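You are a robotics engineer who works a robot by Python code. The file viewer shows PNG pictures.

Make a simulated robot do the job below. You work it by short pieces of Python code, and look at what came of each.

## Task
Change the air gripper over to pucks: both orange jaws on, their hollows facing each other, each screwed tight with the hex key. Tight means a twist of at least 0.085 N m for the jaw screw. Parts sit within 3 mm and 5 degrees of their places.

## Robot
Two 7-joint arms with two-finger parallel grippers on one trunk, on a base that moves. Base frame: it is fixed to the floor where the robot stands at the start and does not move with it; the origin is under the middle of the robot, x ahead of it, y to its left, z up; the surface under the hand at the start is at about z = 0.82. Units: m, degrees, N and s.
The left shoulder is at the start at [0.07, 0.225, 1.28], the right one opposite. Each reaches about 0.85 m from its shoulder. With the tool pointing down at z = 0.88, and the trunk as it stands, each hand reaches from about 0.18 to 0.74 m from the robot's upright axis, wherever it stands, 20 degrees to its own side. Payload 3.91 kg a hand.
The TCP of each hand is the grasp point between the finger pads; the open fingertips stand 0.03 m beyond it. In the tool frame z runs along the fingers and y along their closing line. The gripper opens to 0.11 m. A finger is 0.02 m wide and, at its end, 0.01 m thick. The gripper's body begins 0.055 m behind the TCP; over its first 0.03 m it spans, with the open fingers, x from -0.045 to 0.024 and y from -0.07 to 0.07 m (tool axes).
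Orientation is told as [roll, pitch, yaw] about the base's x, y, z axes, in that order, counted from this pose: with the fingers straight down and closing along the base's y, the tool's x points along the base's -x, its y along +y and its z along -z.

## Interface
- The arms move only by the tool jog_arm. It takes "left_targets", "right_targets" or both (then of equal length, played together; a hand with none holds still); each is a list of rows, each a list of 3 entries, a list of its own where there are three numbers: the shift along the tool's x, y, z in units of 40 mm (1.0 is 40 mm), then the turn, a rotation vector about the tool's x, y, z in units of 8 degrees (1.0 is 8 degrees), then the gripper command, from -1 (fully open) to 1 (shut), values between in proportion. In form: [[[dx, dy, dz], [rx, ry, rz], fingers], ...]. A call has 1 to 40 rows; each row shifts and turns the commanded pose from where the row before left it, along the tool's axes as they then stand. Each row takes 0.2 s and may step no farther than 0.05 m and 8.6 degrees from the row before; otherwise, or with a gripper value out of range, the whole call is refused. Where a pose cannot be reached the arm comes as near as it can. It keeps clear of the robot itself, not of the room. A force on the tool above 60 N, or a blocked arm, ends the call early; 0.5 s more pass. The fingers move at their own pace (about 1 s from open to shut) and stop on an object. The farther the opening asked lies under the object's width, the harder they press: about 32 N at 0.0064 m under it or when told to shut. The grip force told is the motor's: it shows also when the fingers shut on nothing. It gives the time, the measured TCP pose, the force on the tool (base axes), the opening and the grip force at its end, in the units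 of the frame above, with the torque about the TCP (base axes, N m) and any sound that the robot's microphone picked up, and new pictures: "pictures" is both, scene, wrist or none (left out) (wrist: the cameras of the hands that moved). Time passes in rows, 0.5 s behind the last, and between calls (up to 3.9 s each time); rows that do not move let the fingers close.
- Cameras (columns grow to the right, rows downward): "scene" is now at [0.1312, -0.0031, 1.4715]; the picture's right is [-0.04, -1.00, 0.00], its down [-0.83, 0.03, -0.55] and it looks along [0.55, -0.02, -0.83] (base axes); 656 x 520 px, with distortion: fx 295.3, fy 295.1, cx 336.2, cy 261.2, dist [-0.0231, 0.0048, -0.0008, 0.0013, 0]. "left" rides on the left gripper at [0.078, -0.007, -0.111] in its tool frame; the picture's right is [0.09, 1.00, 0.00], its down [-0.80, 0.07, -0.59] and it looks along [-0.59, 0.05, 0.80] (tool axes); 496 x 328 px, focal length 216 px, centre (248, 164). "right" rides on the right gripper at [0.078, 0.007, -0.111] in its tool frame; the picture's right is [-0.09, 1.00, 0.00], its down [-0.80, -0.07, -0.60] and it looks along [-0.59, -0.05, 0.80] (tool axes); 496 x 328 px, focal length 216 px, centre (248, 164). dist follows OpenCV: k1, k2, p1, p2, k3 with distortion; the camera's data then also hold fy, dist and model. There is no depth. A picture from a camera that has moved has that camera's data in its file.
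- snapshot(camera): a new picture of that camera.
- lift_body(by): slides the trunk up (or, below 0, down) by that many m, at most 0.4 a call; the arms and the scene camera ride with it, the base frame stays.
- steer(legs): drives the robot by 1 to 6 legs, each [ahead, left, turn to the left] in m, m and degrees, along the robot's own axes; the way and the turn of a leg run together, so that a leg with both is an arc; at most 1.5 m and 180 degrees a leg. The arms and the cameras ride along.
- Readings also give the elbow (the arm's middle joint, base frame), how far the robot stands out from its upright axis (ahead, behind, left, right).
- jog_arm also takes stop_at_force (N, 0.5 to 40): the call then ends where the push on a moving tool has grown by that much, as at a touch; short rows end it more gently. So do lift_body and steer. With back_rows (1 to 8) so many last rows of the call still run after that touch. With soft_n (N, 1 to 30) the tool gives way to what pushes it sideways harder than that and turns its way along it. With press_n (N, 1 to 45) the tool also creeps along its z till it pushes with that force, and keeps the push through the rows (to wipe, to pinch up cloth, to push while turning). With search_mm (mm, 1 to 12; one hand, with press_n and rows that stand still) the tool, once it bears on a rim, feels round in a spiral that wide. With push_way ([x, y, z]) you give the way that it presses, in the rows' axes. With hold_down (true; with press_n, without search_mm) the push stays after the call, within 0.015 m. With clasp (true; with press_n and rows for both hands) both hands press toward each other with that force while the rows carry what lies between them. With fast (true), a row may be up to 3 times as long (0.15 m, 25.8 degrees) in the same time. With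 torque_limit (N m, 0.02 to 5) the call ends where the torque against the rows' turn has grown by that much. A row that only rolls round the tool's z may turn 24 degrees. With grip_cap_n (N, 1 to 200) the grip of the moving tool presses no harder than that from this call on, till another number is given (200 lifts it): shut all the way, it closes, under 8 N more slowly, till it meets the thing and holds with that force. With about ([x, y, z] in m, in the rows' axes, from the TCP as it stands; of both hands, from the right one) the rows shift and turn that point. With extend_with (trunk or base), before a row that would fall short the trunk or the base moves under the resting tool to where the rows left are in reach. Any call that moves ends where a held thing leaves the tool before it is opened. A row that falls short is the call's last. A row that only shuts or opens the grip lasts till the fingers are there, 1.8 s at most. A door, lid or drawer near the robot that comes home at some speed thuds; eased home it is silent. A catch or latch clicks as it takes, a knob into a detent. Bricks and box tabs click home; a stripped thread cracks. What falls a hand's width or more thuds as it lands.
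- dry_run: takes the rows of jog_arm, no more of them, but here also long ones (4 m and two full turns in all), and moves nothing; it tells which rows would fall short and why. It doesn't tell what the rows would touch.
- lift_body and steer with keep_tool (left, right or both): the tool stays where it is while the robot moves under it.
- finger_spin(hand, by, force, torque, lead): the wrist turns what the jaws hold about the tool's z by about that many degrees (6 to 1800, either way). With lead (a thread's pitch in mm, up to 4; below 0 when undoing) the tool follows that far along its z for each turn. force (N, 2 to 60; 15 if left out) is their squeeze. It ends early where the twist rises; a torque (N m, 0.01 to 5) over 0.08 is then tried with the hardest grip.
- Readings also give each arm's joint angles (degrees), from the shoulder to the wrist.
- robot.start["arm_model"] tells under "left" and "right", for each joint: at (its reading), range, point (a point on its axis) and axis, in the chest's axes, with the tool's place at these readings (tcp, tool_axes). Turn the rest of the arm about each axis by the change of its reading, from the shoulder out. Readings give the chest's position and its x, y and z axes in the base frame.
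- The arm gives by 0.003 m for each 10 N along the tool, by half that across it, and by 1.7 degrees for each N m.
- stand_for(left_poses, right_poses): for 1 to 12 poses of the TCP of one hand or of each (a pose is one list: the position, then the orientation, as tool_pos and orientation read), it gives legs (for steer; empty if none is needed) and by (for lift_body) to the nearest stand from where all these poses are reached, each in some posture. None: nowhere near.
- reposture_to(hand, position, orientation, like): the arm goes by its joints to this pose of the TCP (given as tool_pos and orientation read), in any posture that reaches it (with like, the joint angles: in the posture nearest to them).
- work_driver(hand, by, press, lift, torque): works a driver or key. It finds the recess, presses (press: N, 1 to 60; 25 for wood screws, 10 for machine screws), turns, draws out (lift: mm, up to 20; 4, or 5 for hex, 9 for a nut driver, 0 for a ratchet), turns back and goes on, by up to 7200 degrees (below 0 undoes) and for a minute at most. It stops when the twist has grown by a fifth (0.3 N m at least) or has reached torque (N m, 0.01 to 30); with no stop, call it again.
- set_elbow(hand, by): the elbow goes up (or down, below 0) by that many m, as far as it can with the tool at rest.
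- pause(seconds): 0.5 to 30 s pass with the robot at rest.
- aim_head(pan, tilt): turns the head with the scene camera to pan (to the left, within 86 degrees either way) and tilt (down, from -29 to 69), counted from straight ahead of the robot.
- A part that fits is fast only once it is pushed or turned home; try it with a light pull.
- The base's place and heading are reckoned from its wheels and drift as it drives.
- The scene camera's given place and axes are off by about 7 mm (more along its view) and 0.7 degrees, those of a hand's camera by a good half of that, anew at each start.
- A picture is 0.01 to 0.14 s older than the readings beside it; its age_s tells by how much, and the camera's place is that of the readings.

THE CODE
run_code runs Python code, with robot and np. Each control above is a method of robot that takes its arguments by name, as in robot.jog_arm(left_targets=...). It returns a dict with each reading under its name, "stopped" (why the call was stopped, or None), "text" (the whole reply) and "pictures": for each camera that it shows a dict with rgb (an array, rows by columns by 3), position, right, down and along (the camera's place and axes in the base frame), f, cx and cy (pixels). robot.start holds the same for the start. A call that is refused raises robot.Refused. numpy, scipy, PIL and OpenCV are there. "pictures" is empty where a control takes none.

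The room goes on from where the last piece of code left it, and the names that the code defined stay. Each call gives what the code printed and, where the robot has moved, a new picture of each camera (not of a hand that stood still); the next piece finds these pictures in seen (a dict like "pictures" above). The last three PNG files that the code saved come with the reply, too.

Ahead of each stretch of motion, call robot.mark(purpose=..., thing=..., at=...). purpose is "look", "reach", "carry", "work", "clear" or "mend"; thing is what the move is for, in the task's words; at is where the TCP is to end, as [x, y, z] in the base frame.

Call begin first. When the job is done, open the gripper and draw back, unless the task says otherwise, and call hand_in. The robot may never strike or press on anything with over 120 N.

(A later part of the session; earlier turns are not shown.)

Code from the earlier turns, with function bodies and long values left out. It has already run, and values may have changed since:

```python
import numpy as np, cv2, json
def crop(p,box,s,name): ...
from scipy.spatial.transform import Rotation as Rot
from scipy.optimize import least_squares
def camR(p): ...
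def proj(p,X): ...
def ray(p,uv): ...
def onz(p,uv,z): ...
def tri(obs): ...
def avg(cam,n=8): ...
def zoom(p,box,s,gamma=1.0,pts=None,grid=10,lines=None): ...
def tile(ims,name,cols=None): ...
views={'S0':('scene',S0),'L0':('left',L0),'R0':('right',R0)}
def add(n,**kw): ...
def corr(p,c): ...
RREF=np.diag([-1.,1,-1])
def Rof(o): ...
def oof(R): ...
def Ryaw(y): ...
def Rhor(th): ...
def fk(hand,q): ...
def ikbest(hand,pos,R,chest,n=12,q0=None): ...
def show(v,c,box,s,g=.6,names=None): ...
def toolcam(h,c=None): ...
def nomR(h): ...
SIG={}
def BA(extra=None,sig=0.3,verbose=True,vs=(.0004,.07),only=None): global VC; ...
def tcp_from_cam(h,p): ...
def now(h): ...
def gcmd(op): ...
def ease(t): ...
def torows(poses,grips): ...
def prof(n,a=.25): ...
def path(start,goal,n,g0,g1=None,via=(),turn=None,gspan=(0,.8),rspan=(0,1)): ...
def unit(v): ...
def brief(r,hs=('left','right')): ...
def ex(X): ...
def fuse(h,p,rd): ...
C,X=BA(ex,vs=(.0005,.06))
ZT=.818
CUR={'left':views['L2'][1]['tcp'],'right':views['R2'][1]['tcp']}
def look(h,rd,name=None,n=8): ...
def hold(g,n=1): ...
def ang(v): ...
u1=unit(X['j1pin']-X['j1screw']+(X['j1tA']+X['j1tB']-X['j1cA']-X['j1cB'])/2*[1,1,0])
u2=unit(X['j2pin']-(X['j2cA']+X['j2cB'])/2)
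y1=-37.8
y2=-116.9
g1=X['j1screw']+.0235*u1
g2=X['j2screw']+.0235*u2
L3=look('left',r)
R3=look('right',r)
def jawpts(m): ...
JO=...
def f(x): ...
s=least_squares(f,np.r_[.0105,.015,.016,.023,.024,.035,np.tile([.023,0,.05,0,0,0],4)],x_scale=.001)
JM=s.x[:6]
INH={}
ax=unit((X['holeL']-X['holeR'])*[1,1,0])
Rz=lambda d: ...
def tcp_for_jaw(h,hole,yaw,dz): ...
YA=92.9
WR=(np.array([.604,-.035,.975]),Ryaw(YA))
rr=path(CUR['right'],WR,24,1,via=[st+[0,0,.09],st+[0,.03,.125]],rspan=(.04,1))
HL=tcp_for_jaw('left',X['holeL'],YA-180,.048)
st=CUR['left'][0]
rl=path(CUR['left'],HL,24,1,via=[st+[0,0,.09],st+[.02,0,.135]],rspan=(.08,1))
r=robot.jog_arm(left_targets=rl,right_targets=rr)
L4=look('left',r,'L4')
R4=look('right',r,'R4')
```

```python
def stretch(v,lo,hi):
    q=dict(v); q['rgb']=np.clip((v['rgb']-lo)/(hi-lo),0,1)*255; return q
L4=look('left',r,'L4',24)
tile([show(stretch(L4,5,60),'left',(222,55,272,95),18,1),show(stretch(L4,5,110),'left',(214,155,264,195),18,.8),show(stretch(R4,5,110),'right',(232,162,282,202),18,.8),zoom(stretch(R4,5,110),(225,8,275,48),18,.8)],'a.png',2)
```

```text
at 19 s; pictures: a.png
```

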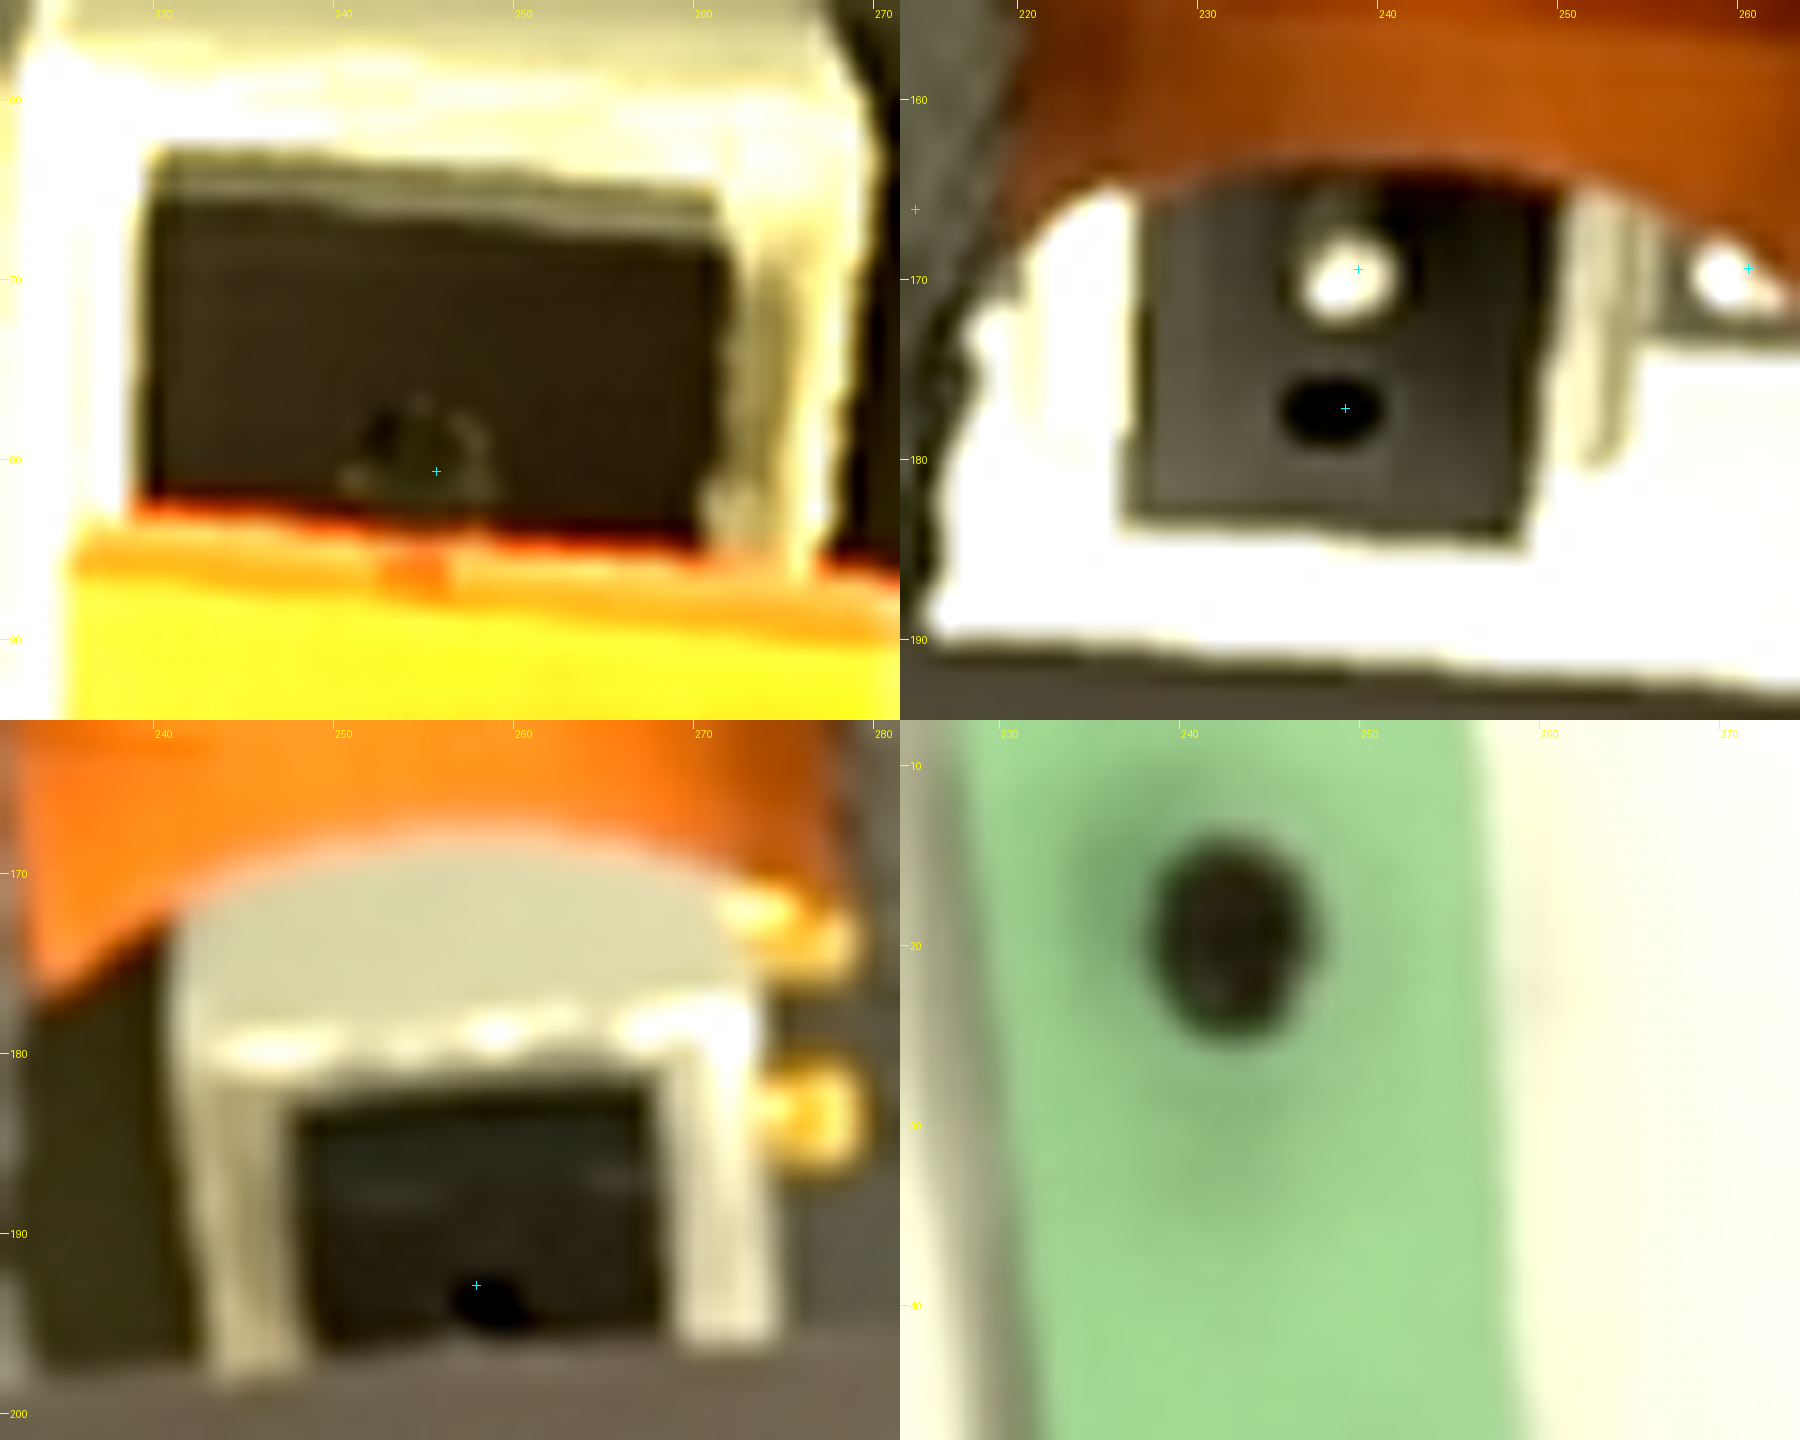

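```python
add('holeL',L4=(244.8,80.8));add('holeR',L4=(237.5,177.4),R4=(258.5,194.2));add('pinR',L4=(238.3,170));add('boltNL',L4=(213,30.4));add('boltFL',L4=(281.7,36.8));add('boltFR',L4=(259.7,170))
add('scrR',R4=(242.8,19.7));add('scrL',R4=(247.2,64.7));add('gbL',R4=(250.6,89.8))
C,X=BA(ex,vs=(.0005,.06),only=['holeL','holeR','pinL','pinR','scrL','scrR','j1screw','boltNL','boltFL'])
def fitted_tcp(name):
    h=views[name][0]; tc=toolcam(h,C[h]); q=VC[name]; R=camR(q)@camR(tc).T; return q['position']-R@tc['position'],R
for name in('L4','R4'):
    t,R=fitted_tcp(name); print(name,t.round(4),oof(R).round(2),views[name][1]['tcp'][0].round(4))
t,R=fitted_tcp('L4'); pj,Rj=INH['left']
print('jaw screw hole',(t+R@pj).round(4),'pin hole',(t+R@(pj+Rj@[.016,0,0])).round(4), 'axis',ang(X['holeL']-X['holeR']))
# foot thickness from the end face
tc=toolcam('right',C['right']);pj,Rj=INH['right']
for th in(0,.004,.005,.006): print(th,proj(tc,pj+Rj@[-JM[0],0,-th]).round(1),proj(tc,pj+Rj@[.0033,0,-th]).round(1))
```

```text
cost 46.37014513883228 241 drift,tip [-1.64  0.44 -1.13 -0.19 -0.06]
scene [-4.4 -0.2 10.3] [0.23 0.33 0.36] sd [1.8 2.7 1.1]
left [2.7 2.3 2.9] [ 0.1   0.01 -0.  ] sd [0.3 0.5 0.6]
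right [-3.4  0.2  1. ] [ 0.61 -0.24  0.16] sd [0.3 0.5 0.6]
S0 [ 0.   0.  -0.1] [-0.01  0.01  0.01]; L0 [-0.1  0.2 -0.1] [-0.02 -0.01 -0.01]; R0 [ 0.1 -0.1  0.1] [ 0.    0.   -0.01]; S1 [-0.1 -0.   0.1] [ 0.01 -0.   -0.  ]; L1 [ 0.  -0.2 -0.1] [0.02 0.   0.01]; R1 [ 0.1  0.1 -0.2] [-0.01  0.01  0.01]; L2 [-0.3  0.   0.1] [-0.   -0.01 -0.01]; R2 [-0.2 -0.6 -0.3] [ 0.03 -0.01 -0.01]; L4 [ 0.2 -0.1 -0.1] [ 0.01  0.01 -0.01]; R4 [ 0.1 -0.7 -0.4] [ 0.05 -0.    0.02]; 
j1screw [0.4505 0.1901 0.825 ] [0.4 0.4 0.9] R0 0.3
holeL [0.5951 0.1884 0.8853] [0.4 0.3 0.9] L0 0.3
pinL [0.5958 0.1721 0.8913] [0.6 0.5 1. ] S0 0.3
holeR [0.6006 0.0806 0.8854] [0.4 0.4 0.9] L0 0.3
pinR [0.6    0.0964 0.8914] [0.5 0.5 1. ] L0 0.3
boltNL [0.5593 0.2163 0.8281] [0.5 0.4 1. ] L2 0.7
boltFL [0.6273 0.22   0.8281] [0.6 0.5 1. ] S0 0.5
scrL [ 0.608  -0.0649  0.8393] [0.5 0.5 1.2] L0 0.3
scrR [ 0.6102 -0.1047  0.8393] [0.5 0.5 1.2] S1 0.3
L4 [0.5979 0.1657 0.9661] [  0.19   0.09 -87.14] [0.5977 0.1655 0.9661]
R4 [ 0.6043 -0.0356  0.9762] [ 1.000e-02 -8.000e-02  9.266e+01] [ 0.6044 -0.0347  0.9763]
jaw screw hole [0.5968 0.1879 0.9396] pin hole [0.5976 0.1719 0.9396] axis 92.95831252650235
0 [[249.4  94.9]] [[251.3 115.8]]
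0.004 [[249.4  92.9]] [[251.3 113.5]]
0.005 [[249.4  92.4]] [[251.2 112.9]]
0.006 [[249.4  91.9]] [[251.2 112.3]]
at 19 s; pictures: none, as the robot has not moved
```

```python
def line(start,pts,g,R1=None):
    """rows through the given positions; orientation goes to R1 within the first two rows"""
    p0,R0_=start; R1=R0_ if R1 is None else R1
    rv=Rot.from_matrix(R0_.T@R1).as_rotvec()
    poses=[(p0,R0_)]+[(np.array(p,float),R0_@Rot.from_rotvec(rv*min(1,(i+1)/2)).as_matrix()) for i,p in enumerate(pts)]
    return torows(poses,[g]*len(pts))
seatL=tcp_for_jaw('left',X['holeL'],YA-180,0); st=fitted_tcp('L4')
Z=np.array([0,0,1.])
pts=[(st[0]+seatL[0])/2*[1,1,0]+Z*(seatL[0][2]+.032)]+[seatL[0]+Z*d for d in(.018,.011)]
robot.mark(purpose='carry',thing='left orange jaw',at=seatL[0].round(4).tolist())
r=robot.jog_arm(left_targets=line(st,pts+[seatL[0]+Z*d for d in np.arange(.009,-.0021,-.002)],1,seatL[1]),stop_at_force=4); brief(r,['left'])
L5=look('left',r); print(seatL[0],L5['raw'])
tile([show(L5,'left',(195,55,305,195),8,.6)],'a.png')
```

```text
t 21.4 stopped stopped in row 7 (left hand): the force on the tool changed by as much as was asked; the commanded pose now lies on the row's line, as far along as the tool got
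left [0.5966, 0.1664, 0.9242] [0.2, 0.1, -87.1] [-0.4, -0.5, -0.1] [-0.01, -0.03, -0.01] 0.0292 32.3 [103.5, 8.9, -124.3, 90.1, -57.7, 12.8, 83.8]
left joints allow a turn about the tool's z of: [270.0, -100.0]
chest position: [0.1245, 0.139, 1.2745]
stopped in row 7 (left hand): the force on the tool changed by as much as was asked; the commanded pose now lies on the row's line, as far along as the tool got
[0.59626583 0.16623763 0.91787887] (array([0.59513532, 0.16448584, 0.9251058 ]), array([0.5966, 0.1664, 0.9242]))
at 21 s; pictures: scene, left, a.png
```

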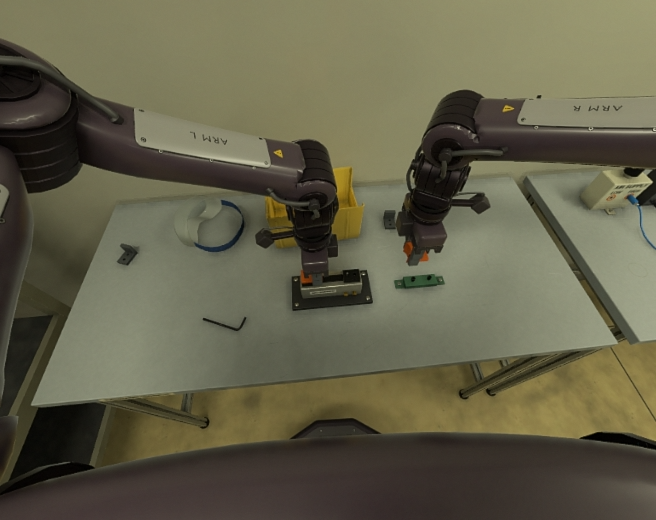

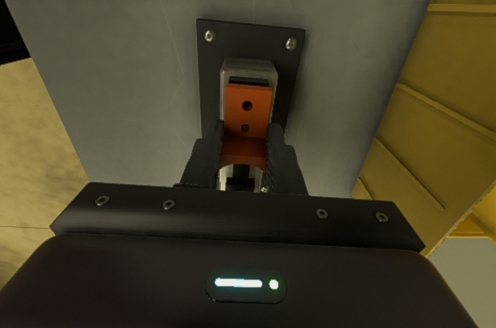

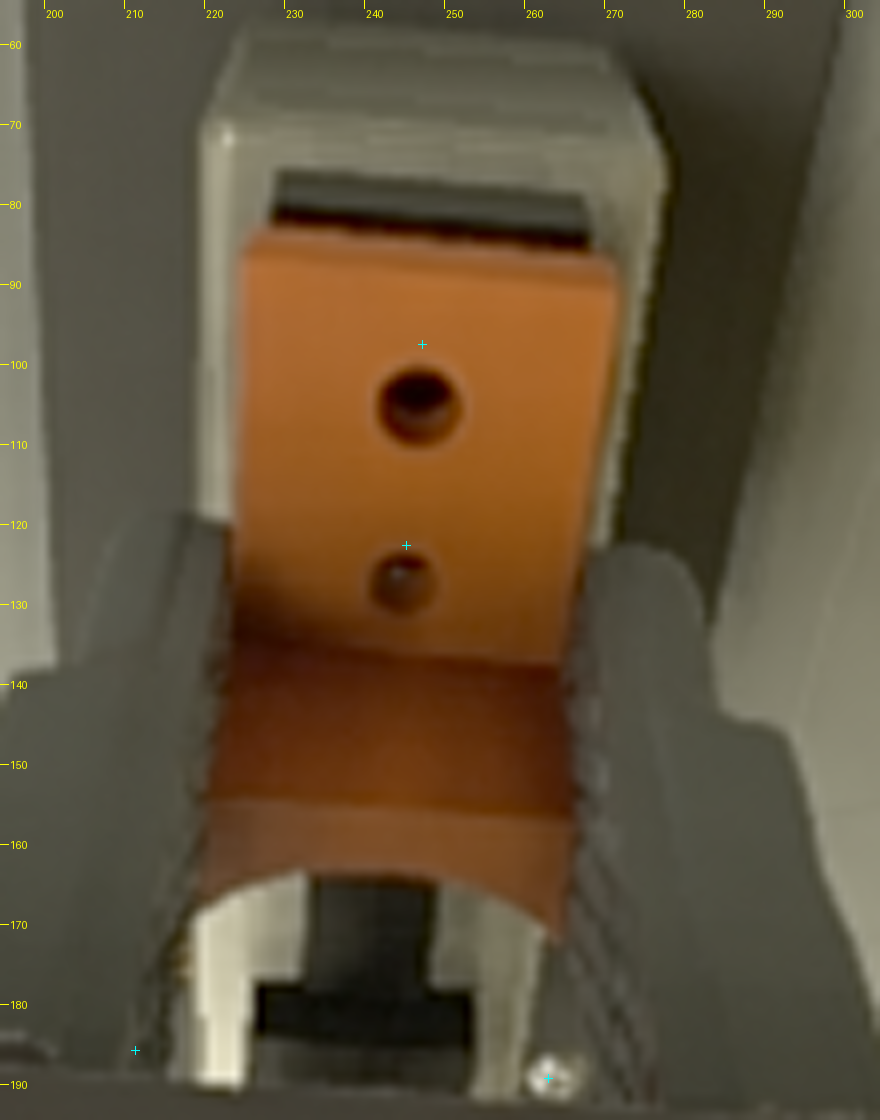

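```python
robot.mark(purpose='carry',thing='left orange jaw',at=seatL[0].round(4).tolist())
r=robot.jog_arm(left_targets=hold(1,3),press_n=8,search_mm=2.5); brief(r,['left'])
L6=look('left',r); print(seatL[0],L6['raw'])
tile([show(L6,'left',(195,25,305,195),7,.6)],'a.png')
```

```text
t 38.6 stopped None
left [0.5955, 0.1654, 0.9195] [-0.1, 0.2, -86.7] [4.8, 1.1, 8.3] [0.04, -0.11, -0.01] 0.0292 31.8 [100.8, 9.6, -121.8, 88.8, -60.2, 11.0, 82.4]
left joints allow a turn about the tool's z of: [270.0, -100.0]
the left tool went since the first touch: [-0.0008, -0.0004, -0.0001]
chest position: [0.1247, 0.1394, 1.2745]
[0.59626583 0.16623763 0.91787887] (array([0.5936862 , 0.16580189, 0.91949952]), array([0.5955, 0.1654, 0.9195]))
at 39 s; pictures: scene, left, a.png
```

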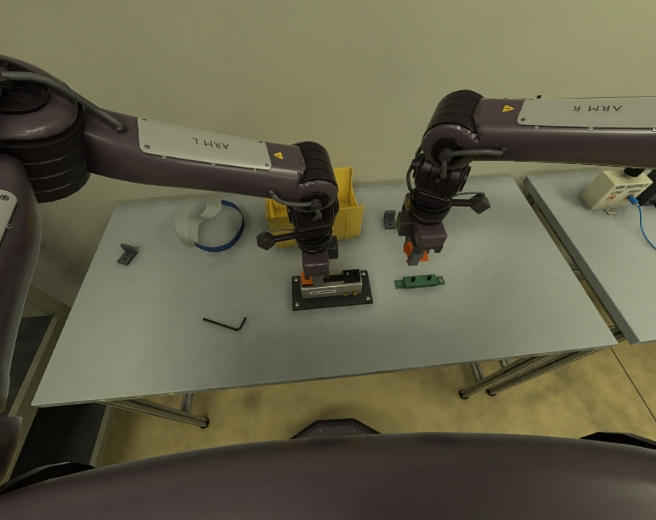

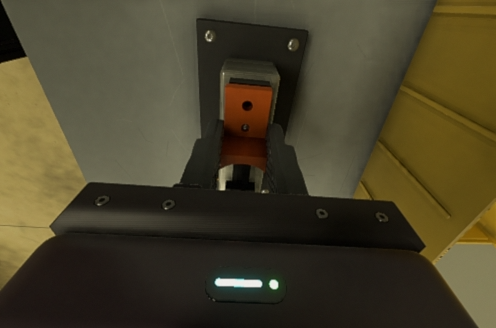

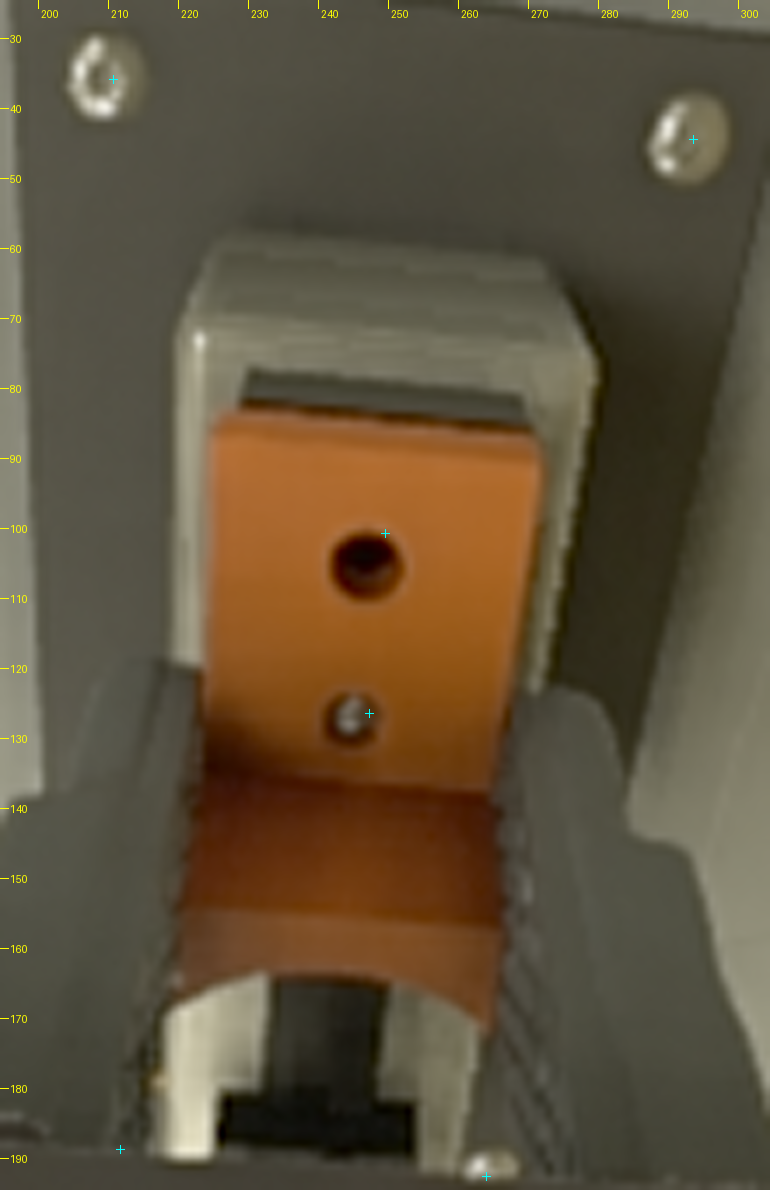

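```python
views['L5']=('left',L5);views['L6']=('left',L6)
L6=look('left',r,'L6',20)
tile([zoom(L5,(218,68,280,116),14,.5),zoom(L6,(218,68,280,116),14,.5),zoom(L5,(195,22,305,62),8,.6),zoom(L6,(195,22,305,62),8,.6)],'a.png',2)
```

```text
at 39 s; pictures: a.png
```

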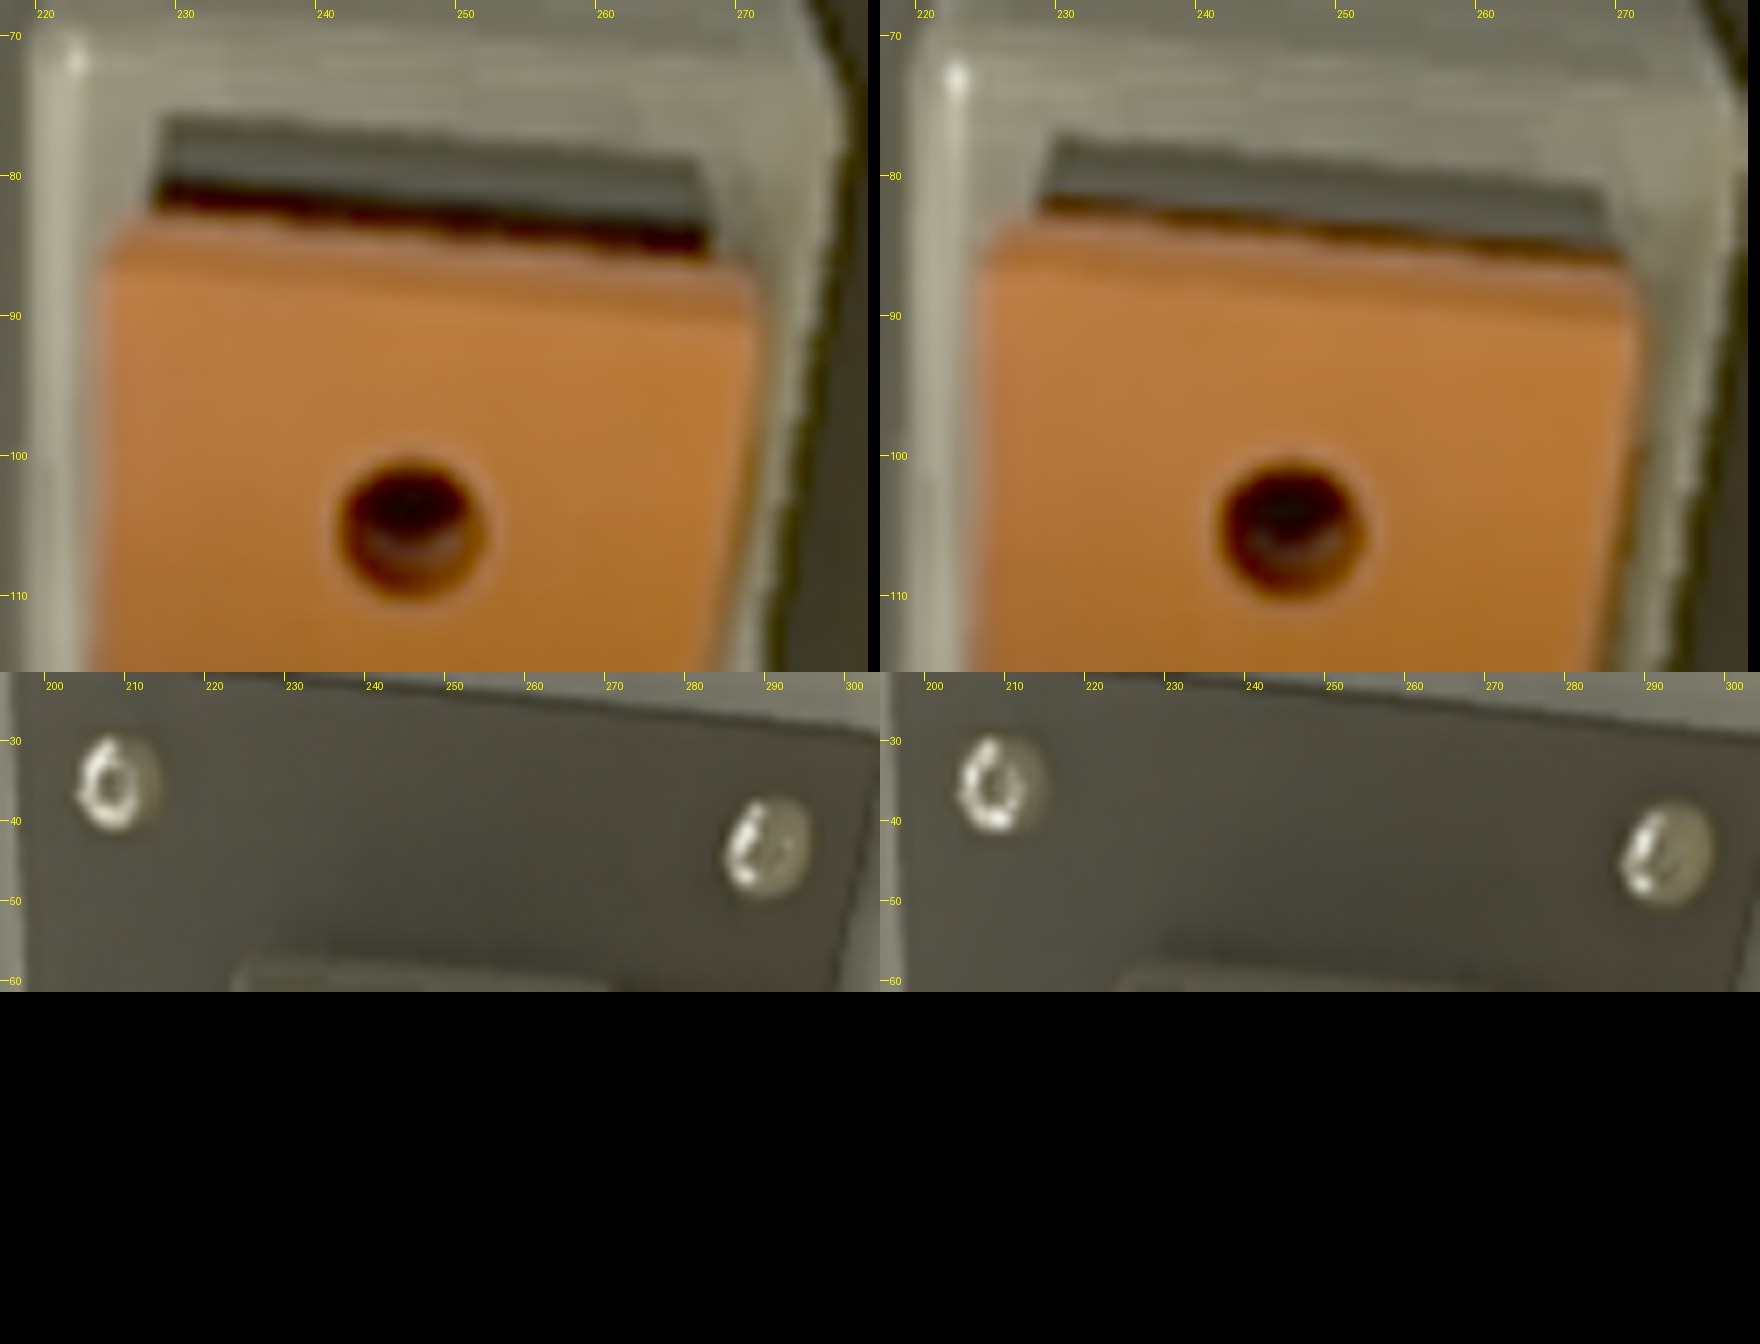

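```python
def rel(h,d,yaw=0,g=1,n=1):
    p,R=CUR[h]; poses=[(p+np.array(d)*i/n,Rz(yaw*i/n)@R) for i in range(n+1)]; return torows(poses,[g]*n)
robot.mark(purpose='carry',thing='left orange jaw',at=[.596,.166,.9195])
r=robot.jog_arm(left_targets=rel('left',[.0012,.0002,.0005],-.5,1,2)); brief(r,['left'])
L7=look('left',r,None,16); print(L7['raw'])
tile([zoom(L7,(218,68,280,136),14,.5)],'a.png',1)
```

```text
t 39.2 stopped None
left [0.5954, 0.1654, 0.9196] [0.1, 0.2, -86.4] [4.6, 1.2, 6.3] [0.04, -0.1, -0.02] 0.0292 31.9 [100.8, 9.6, -121.7, 89.0, -60.3, 10.7, 82.9]
left joints allow a turn about the tool's z of: [270.0, -100.0]
chest position: [0.1249, 0.1393, 1.2745]
(array([0.59471527, 0.16469841, 0.91934006]), array([0.5954, 0.1654, 0.9196]))
at 39 s; pictures: scene, a.png
```

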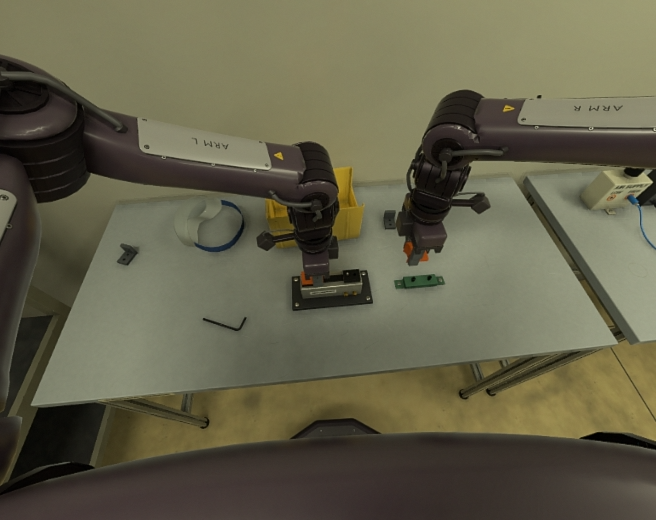

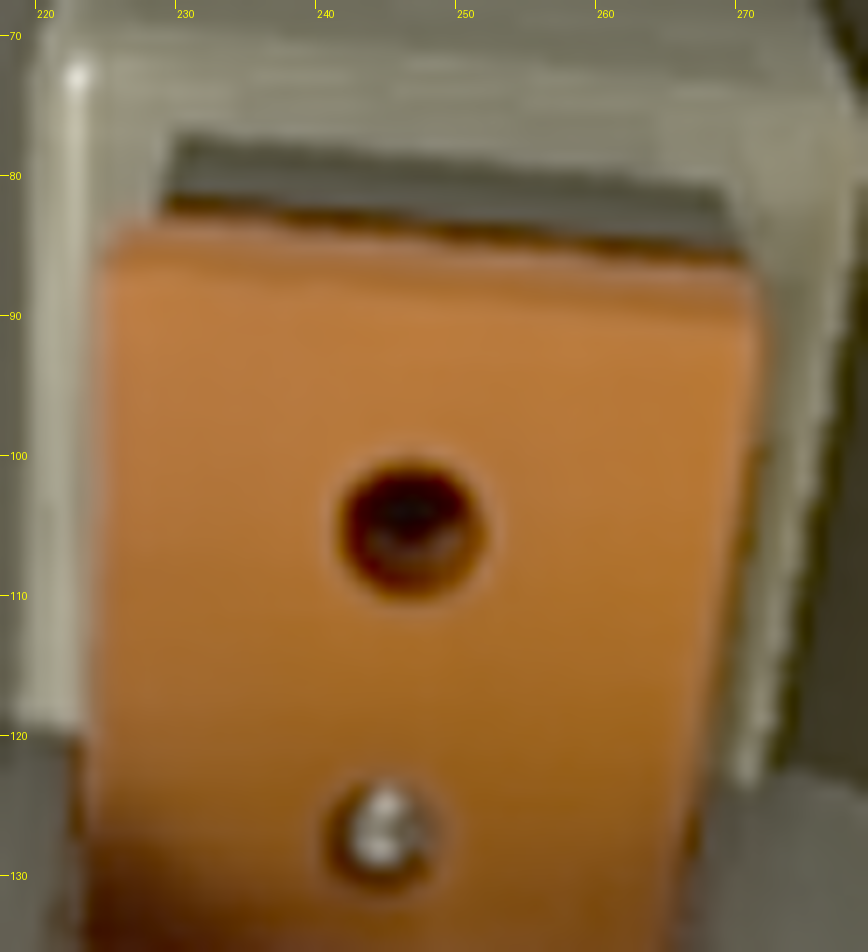

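```python
r=robot.jog_arm(left_targets=rel('left',[.0014,.0003,.001],-.5,1,2)); brief(r,['left'])
L7=look('left',r,None,16); print(L7['raw'])
tile([zoom(L7,(218,68,280,136),14,.5)],'a.png',1)
```

```text
t 39.9 stopped None
left [0.5955, 0.1655, 0.9195] [0.0, 0.0, -87.1] [2.9, -1.6, 3.5] [0.0, -0.02, 0.01] 0.0292 32.1 [100.8, 9.8, -121.8, 88.9, -60.1, 10.9, 82.0]
left joints allow a turn about the tool's z of: [270.0, -100.0]
chest position: [0.1245, 0.139, 1.2745]
(array([0.5955559 , 0.16430876, 0.91826254]), array([0.5955, 0.1655, 0.9195]))
at 40 s; pictures: scene, a.png
```

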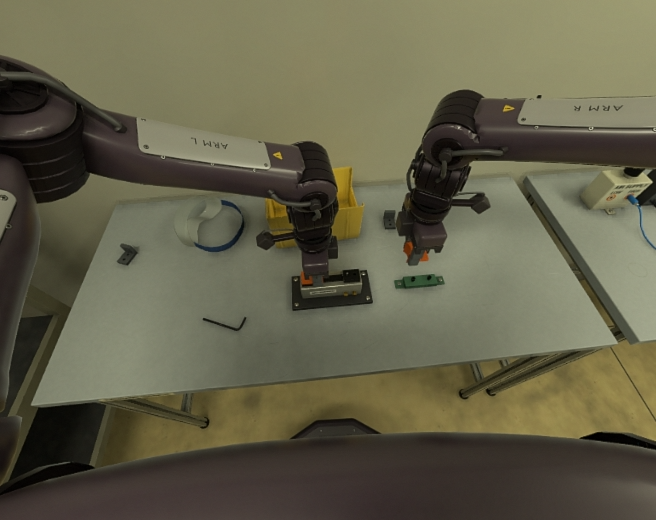

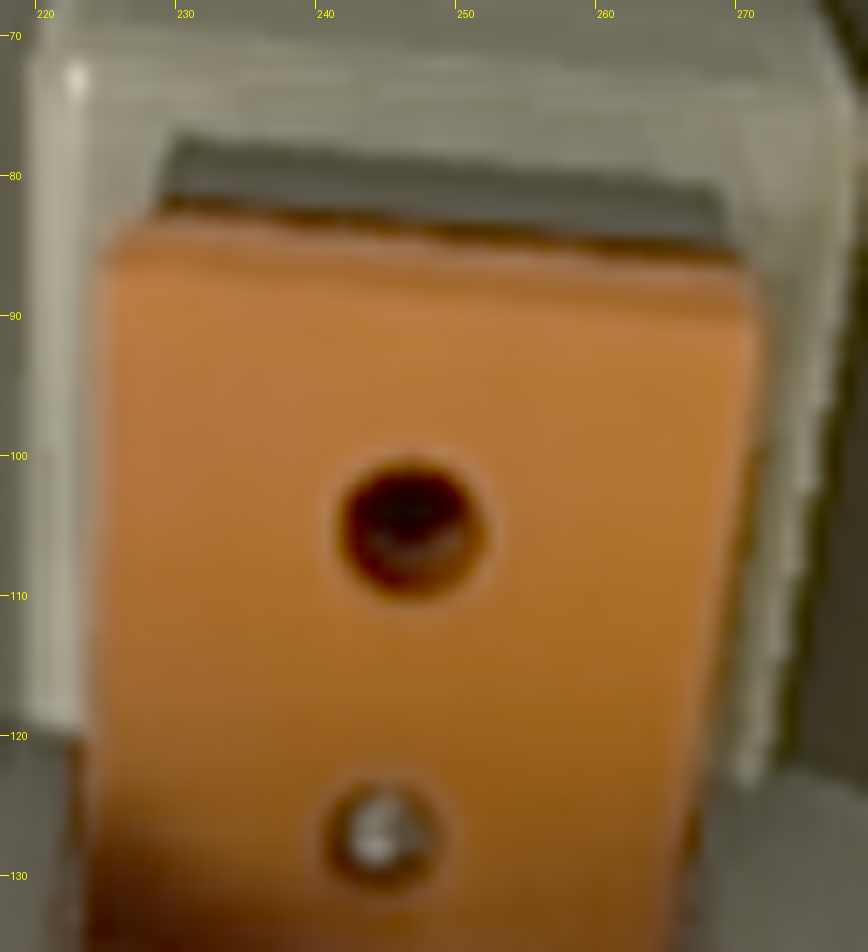

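```python
views.pop('L5');views.pop('L6')
kd=unit((X['keyTip']-X['keyElb'])*[1,1,0]); KG=X['keyTip']-.035*kd; KY=ang(kd)-180
HK=(np.array([KG[0],KG[1],.819+.03+.05]),Ryaw(KY))
p,R=CUR['left']
rl=rel('left',[.0025,0,0],0,1,1)+hold(gcmd(.05))
st=(p+[.001,0,0],R)
rl+=path(st,HK,14,gcmd(.05),gcmd(.03),via=[st[0]+[0,0,.10],st[0]+[0,.03,.10],HK[0]+[0,0,.07]],rspan=(.25,1),gspan=(.4,.9))
HR=tcp_for_jaw('right',X['holeR'],YA,.048)
sr=fitted_tcp('R4')
rr=hold(1,7)+path(sr,HR,9,1)
robot.mark(purpose='clear',thing='left orange jaw',at=HK[0].round(4).tolist())
r=robot.jog_arm(left_targets=rl[:7]+rl[7:],right_targets=rr); brief(r)
L8=look('left',r,'L8');R8=look('right',r,'R8',20)
print(HK[0],L8['raw'],HR[0],R8['raw'])
tile([show(L8,'left',(190,30,330,200),6,.6),show(R8,'right',(180,20,320,200),6,.6)],'a.png',2)
tile([show(stretch(R8,5,70),'right',(222,60,272,100),18,1),show(stretch(R8,5,150),'right',(230,160,280,200),18,.8)],'b.png',2)
```

```text
t 45.1 stopped None
left [0.5239, 0.3995, 0.898] [-0.2, -0.1, -110.4] [0.6, 0.4, -0.3] [-0.02, -0.02, 0.01] 0.0305 0.1 [98.7, 56.6, -123.0, 113.0, -64.3, -5.4, 33.4]
right [0.5998, 0.1023, 0.967] [0.1, -0.1, 92.7] [-0.3, 0.6, -1.0] [-0.01, -0.02, 0.02] 0.0297 31.8 [101.2, 15.0, -112.5, 90.9, -70.1, 10.4, 72.9]
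left joints allow a turn about the tool's z of: [210.0, -140.0]
right joints allow a turn about the tool's z of: [100.0, -260.0]
chest position: [0.1229, 0.1405, 1.2722]
[0.52448508 0.39966574 0.899     ] (array([0.52358256, 0.39905206, 0.89777089]), array([0.5239, 0.3995, 0.898 ])) [0.59944383 0.10255112 0.9665405 ] (array([0.59892003, 0.10095217, 0.96707531]), array([0.5998, 0.1023, 0.967 ]))
at 45 s; pictures: scene, right, left, a.png, b.png
```

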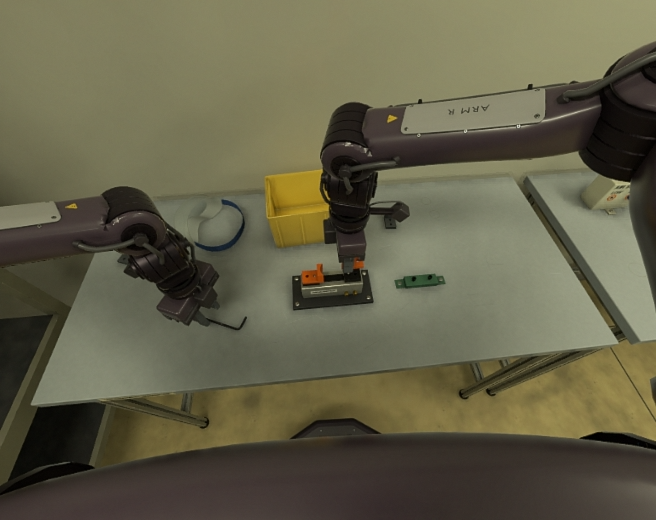

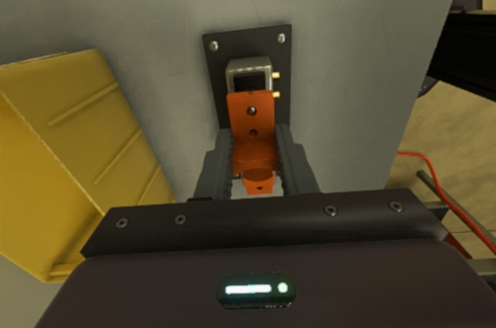

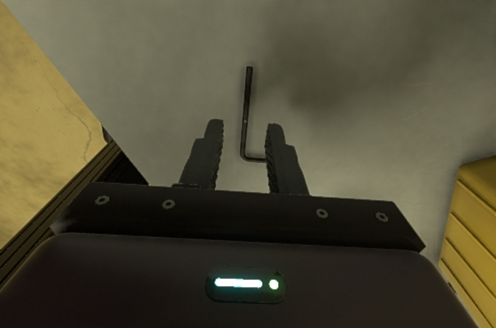

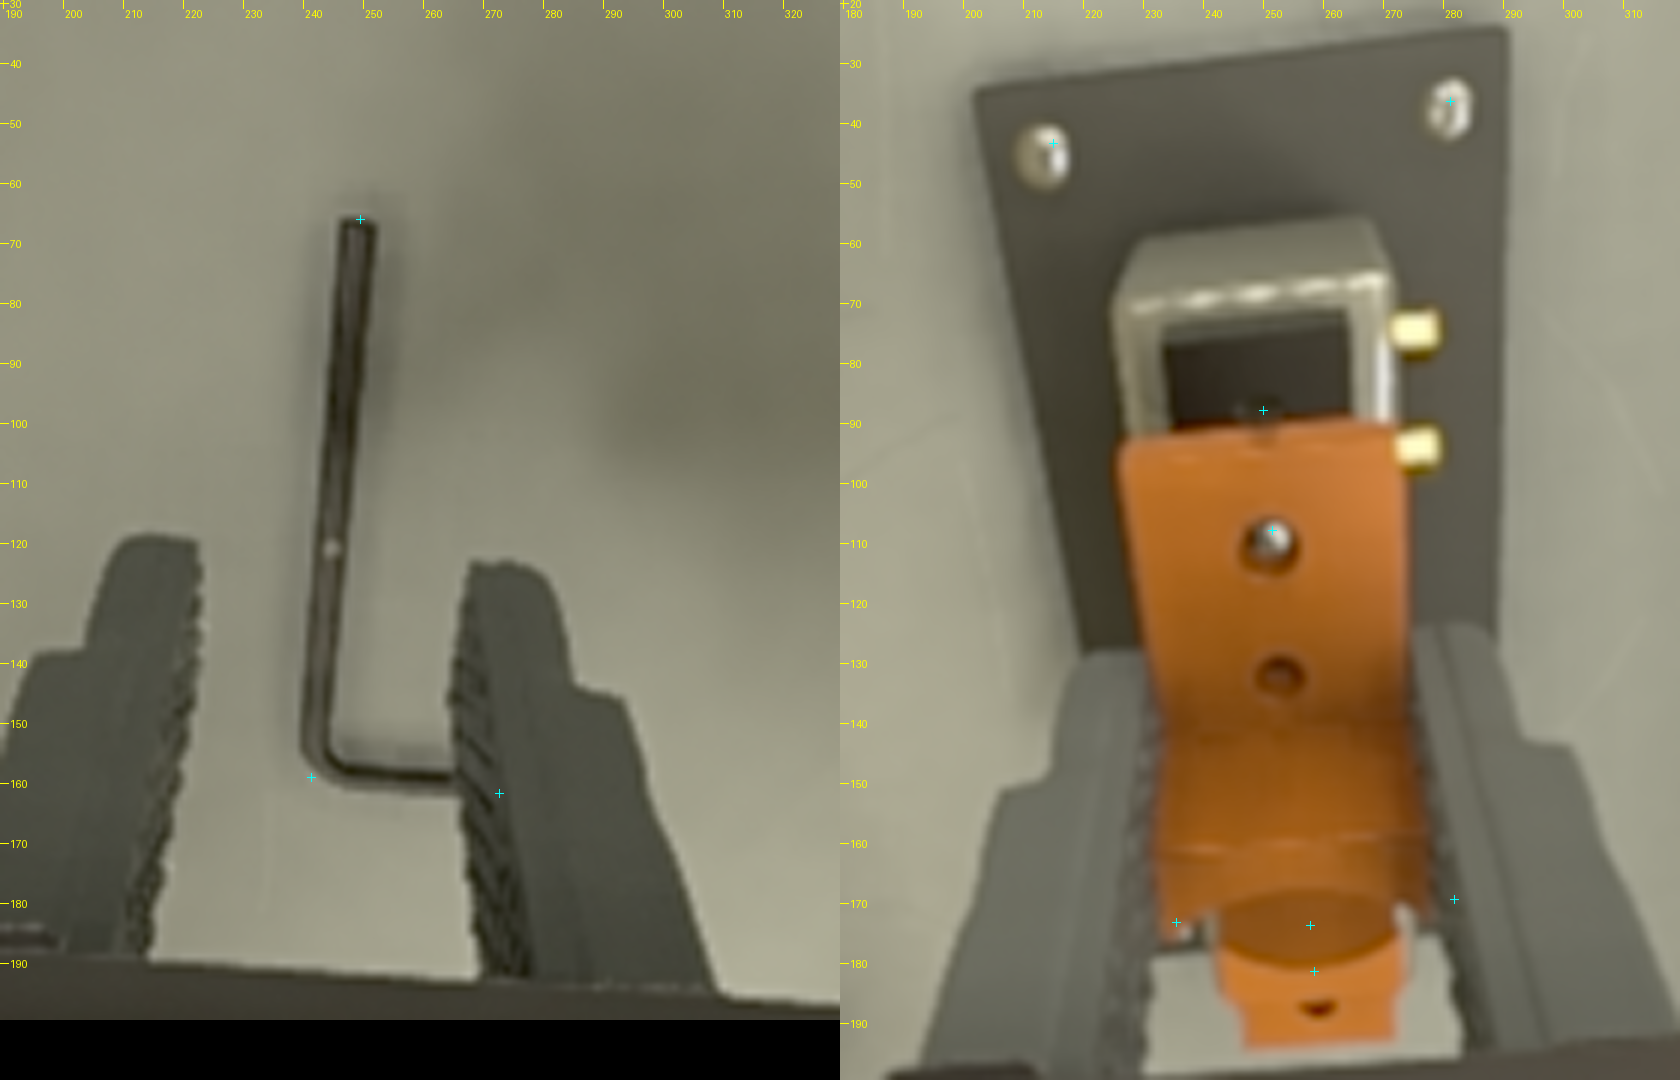

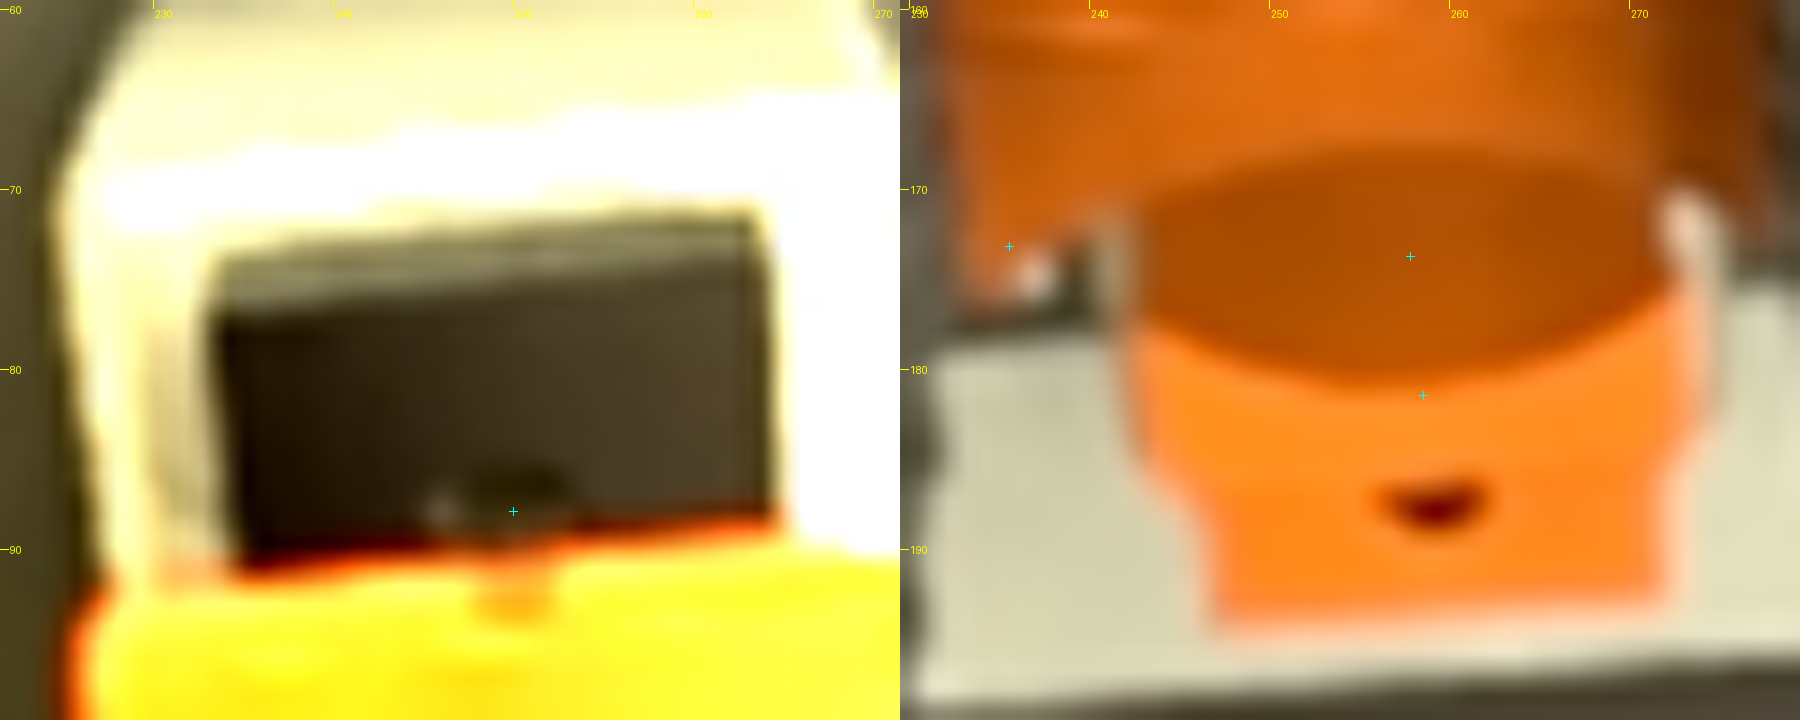

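```python
add('holeR',R8=(249.5,88.6));add('boltFR',R8=(213.2,45.5));add('boltNR',R8=(281,37.6));add('pinR',R8=(252,108.8));add('boltFL',R8=(236.7,175))
add('keyTip',L8=(249.2,66.3));add('keyElb',L8=(241.3,159))
SIG[('pinR','R8')]=.8;SIG[('boltFL','R8')]=.8
ex0=ex
def ex(X): return ex0(X)+[(X['holeL'][2]-.8867)/.0007]
C,X=BA(ex,vs=(.0005,.06),only=['holeL','holeR','pinL','pinR','scrL','scrR','j1screw','keyTip','keyElb','keyShort'])
st=fitted_tcp('R8'); t,R=st; pj,Rj=INH['right']
print(t,oof(R),'jaw screw hole',(t+R@pj).round(4),'axis',ang(X['holeL']-X['holeR']))
seatR=tcp_for_jaw('right',X['holeR'],YA,0); print(seatR[0]-t)
pts=[(st[0]+seatR[0])/2*[1,1,0]+Z*(seatR[0][2]+.032)]+[seatR[0]+Z*d for d in(.018,.011)]
robot.mark(purpose='carry',thing='right orange jaw',at=seatR[0].round(4).tolist())
r=robot.jog_arm(right_targets=line(st,pts+[seatR[0]+Z*d for d in np.arange(.009,-.0031,-.0015)],1,seatR[1]),stop_at_force=7); brief(r,['right'])
R9=look('right',r,None,16); print(seatR[0],R9['raw'])
tile([zoom(R9,(218,72,288,146),13,.55)],'a.png')
```

```text
cost 54.5849128907797 256 drift,tip [-1.53  0.39 -0.95 -0.18 -0.53]
scene [-4.3 -0.1  9.8] [0.26 0.31 0.36] sd [1.7 2.7 1. ]
left [2.6 2.5 2.3] [ 0.08  0.02 -0.02] sd [0.3 0.5 0.5]
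right [-3.5  0.5  0.6] [ 0.62 -0.22  0.18] sd [0.3 0.5 0.5]
S0 [ 0.   0.1 -0.1] [-0.01  0.01  0.01]; L0 [-0.1  0.2 -0.2] [-0.02 -0.02 -0.  ]; R0 [ 0.1 -0.1  0. ] [-0.    0.   -0.02]; S1 [-0.1 -0.1  0.1] [ 0.01 -0.   -0.  ]; L1 [ 0.  -0.2 -0.1] [ 0.02 -0.    0.01]; R1 [ 0.2  0.2 -0.3] [-0.02  0.01 -0.  ]; L2 [-0.2  0.1  0.1] [-0.01 -0.01 -0.01]; R2 [-0.3 -0.7 -0.3] [ 0.04 -0.01 -0.01]; L4 [ 0.2 -0.1 -0.2] [ 0.01  0.02 -0.02]; R4 [-0.  -0.5 -0.4] [ 0.04 -0.01  0.01]; L8 [ 0.1  0.  -0. ] [-0.  0.  0.]; R8 [ 0.3 -0.4 -0.1] [0.04 0.01 0.03]; 
j1screw [0.4505 0.1902 0.8258] [0.4 0.4 0.7] R0 0.3
holeL [0.5951 0.1885 0.8862] [0.3 0.3 0.5] L0 0.3
pinL [0.5958 0.1722 0.8922] [0.5 0.5 0.7] S0 0.3
holeR [0.6007 0.0806 0.8861] [0.3 0.3 0.6] L0 0.4
pinR [0.5998 0.0966 0.8923] [0.4 0.4 0.7] R8 0.6
scrL [ 0.6081 -0.0647  0.8401] [0.5 0.5 1. ] L0 0.3
scrR [ 0.6102 -0.1045  0.84  ] [0.5 0.5 1. ] S1 0.3
keyTip [0.5365 0.4324 0.8222] [0.5 0.5 0.9] S1 0.4
keyShort [0.5357 0.3342 0.8222] [0.6 0.6 0.9] S0 0.3
keyElb [0.5046 0.3463 0.8221] [0.5 0.5 0.9] S1 0.4
[0.59905344 0.10121829 0.96679364] [ 1.16707582e-01 -4.59652565e-02  9.26451032e+01] jaw screw hole [0.6001 0.0792 0.9396] axis 93.00358097449148
[ 0.00047043  0.00136772 -0.0475132 ]
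t 49.0 stopped stopped in row 12 (right hand): the force on the tool changed by as much as was asked; the commanded pose now lies on the row's line, as far along as the tool got
right [0.6005, 0.1049, 0.9199] [0.1, 0.0, 93.2] [0.2, -0.9, 1.3] [-0.03, -0.02, -0.02] 0.0297 32.1 [96.0, 13.2, -114.9, 87.2, -66.7, 6.9, 71.0]
right joints allow a turn about the tool's z of: [110.0, -260.0]
chest position: [0.1224, 0.1406, 1.2721]
stopped in row 12 (right hand): the force on the tool changed by as much as was asked; the commanded pose now lies on the row's line, as far along as the tool got
[0.59952387 0.10258601 0.91928044] (array([0.6003718 , 0.10239295, 0.92017256]), array([0.6005, 0.1049, 0.9199]))
at 49 s; pictures: scene, right, a.png
```

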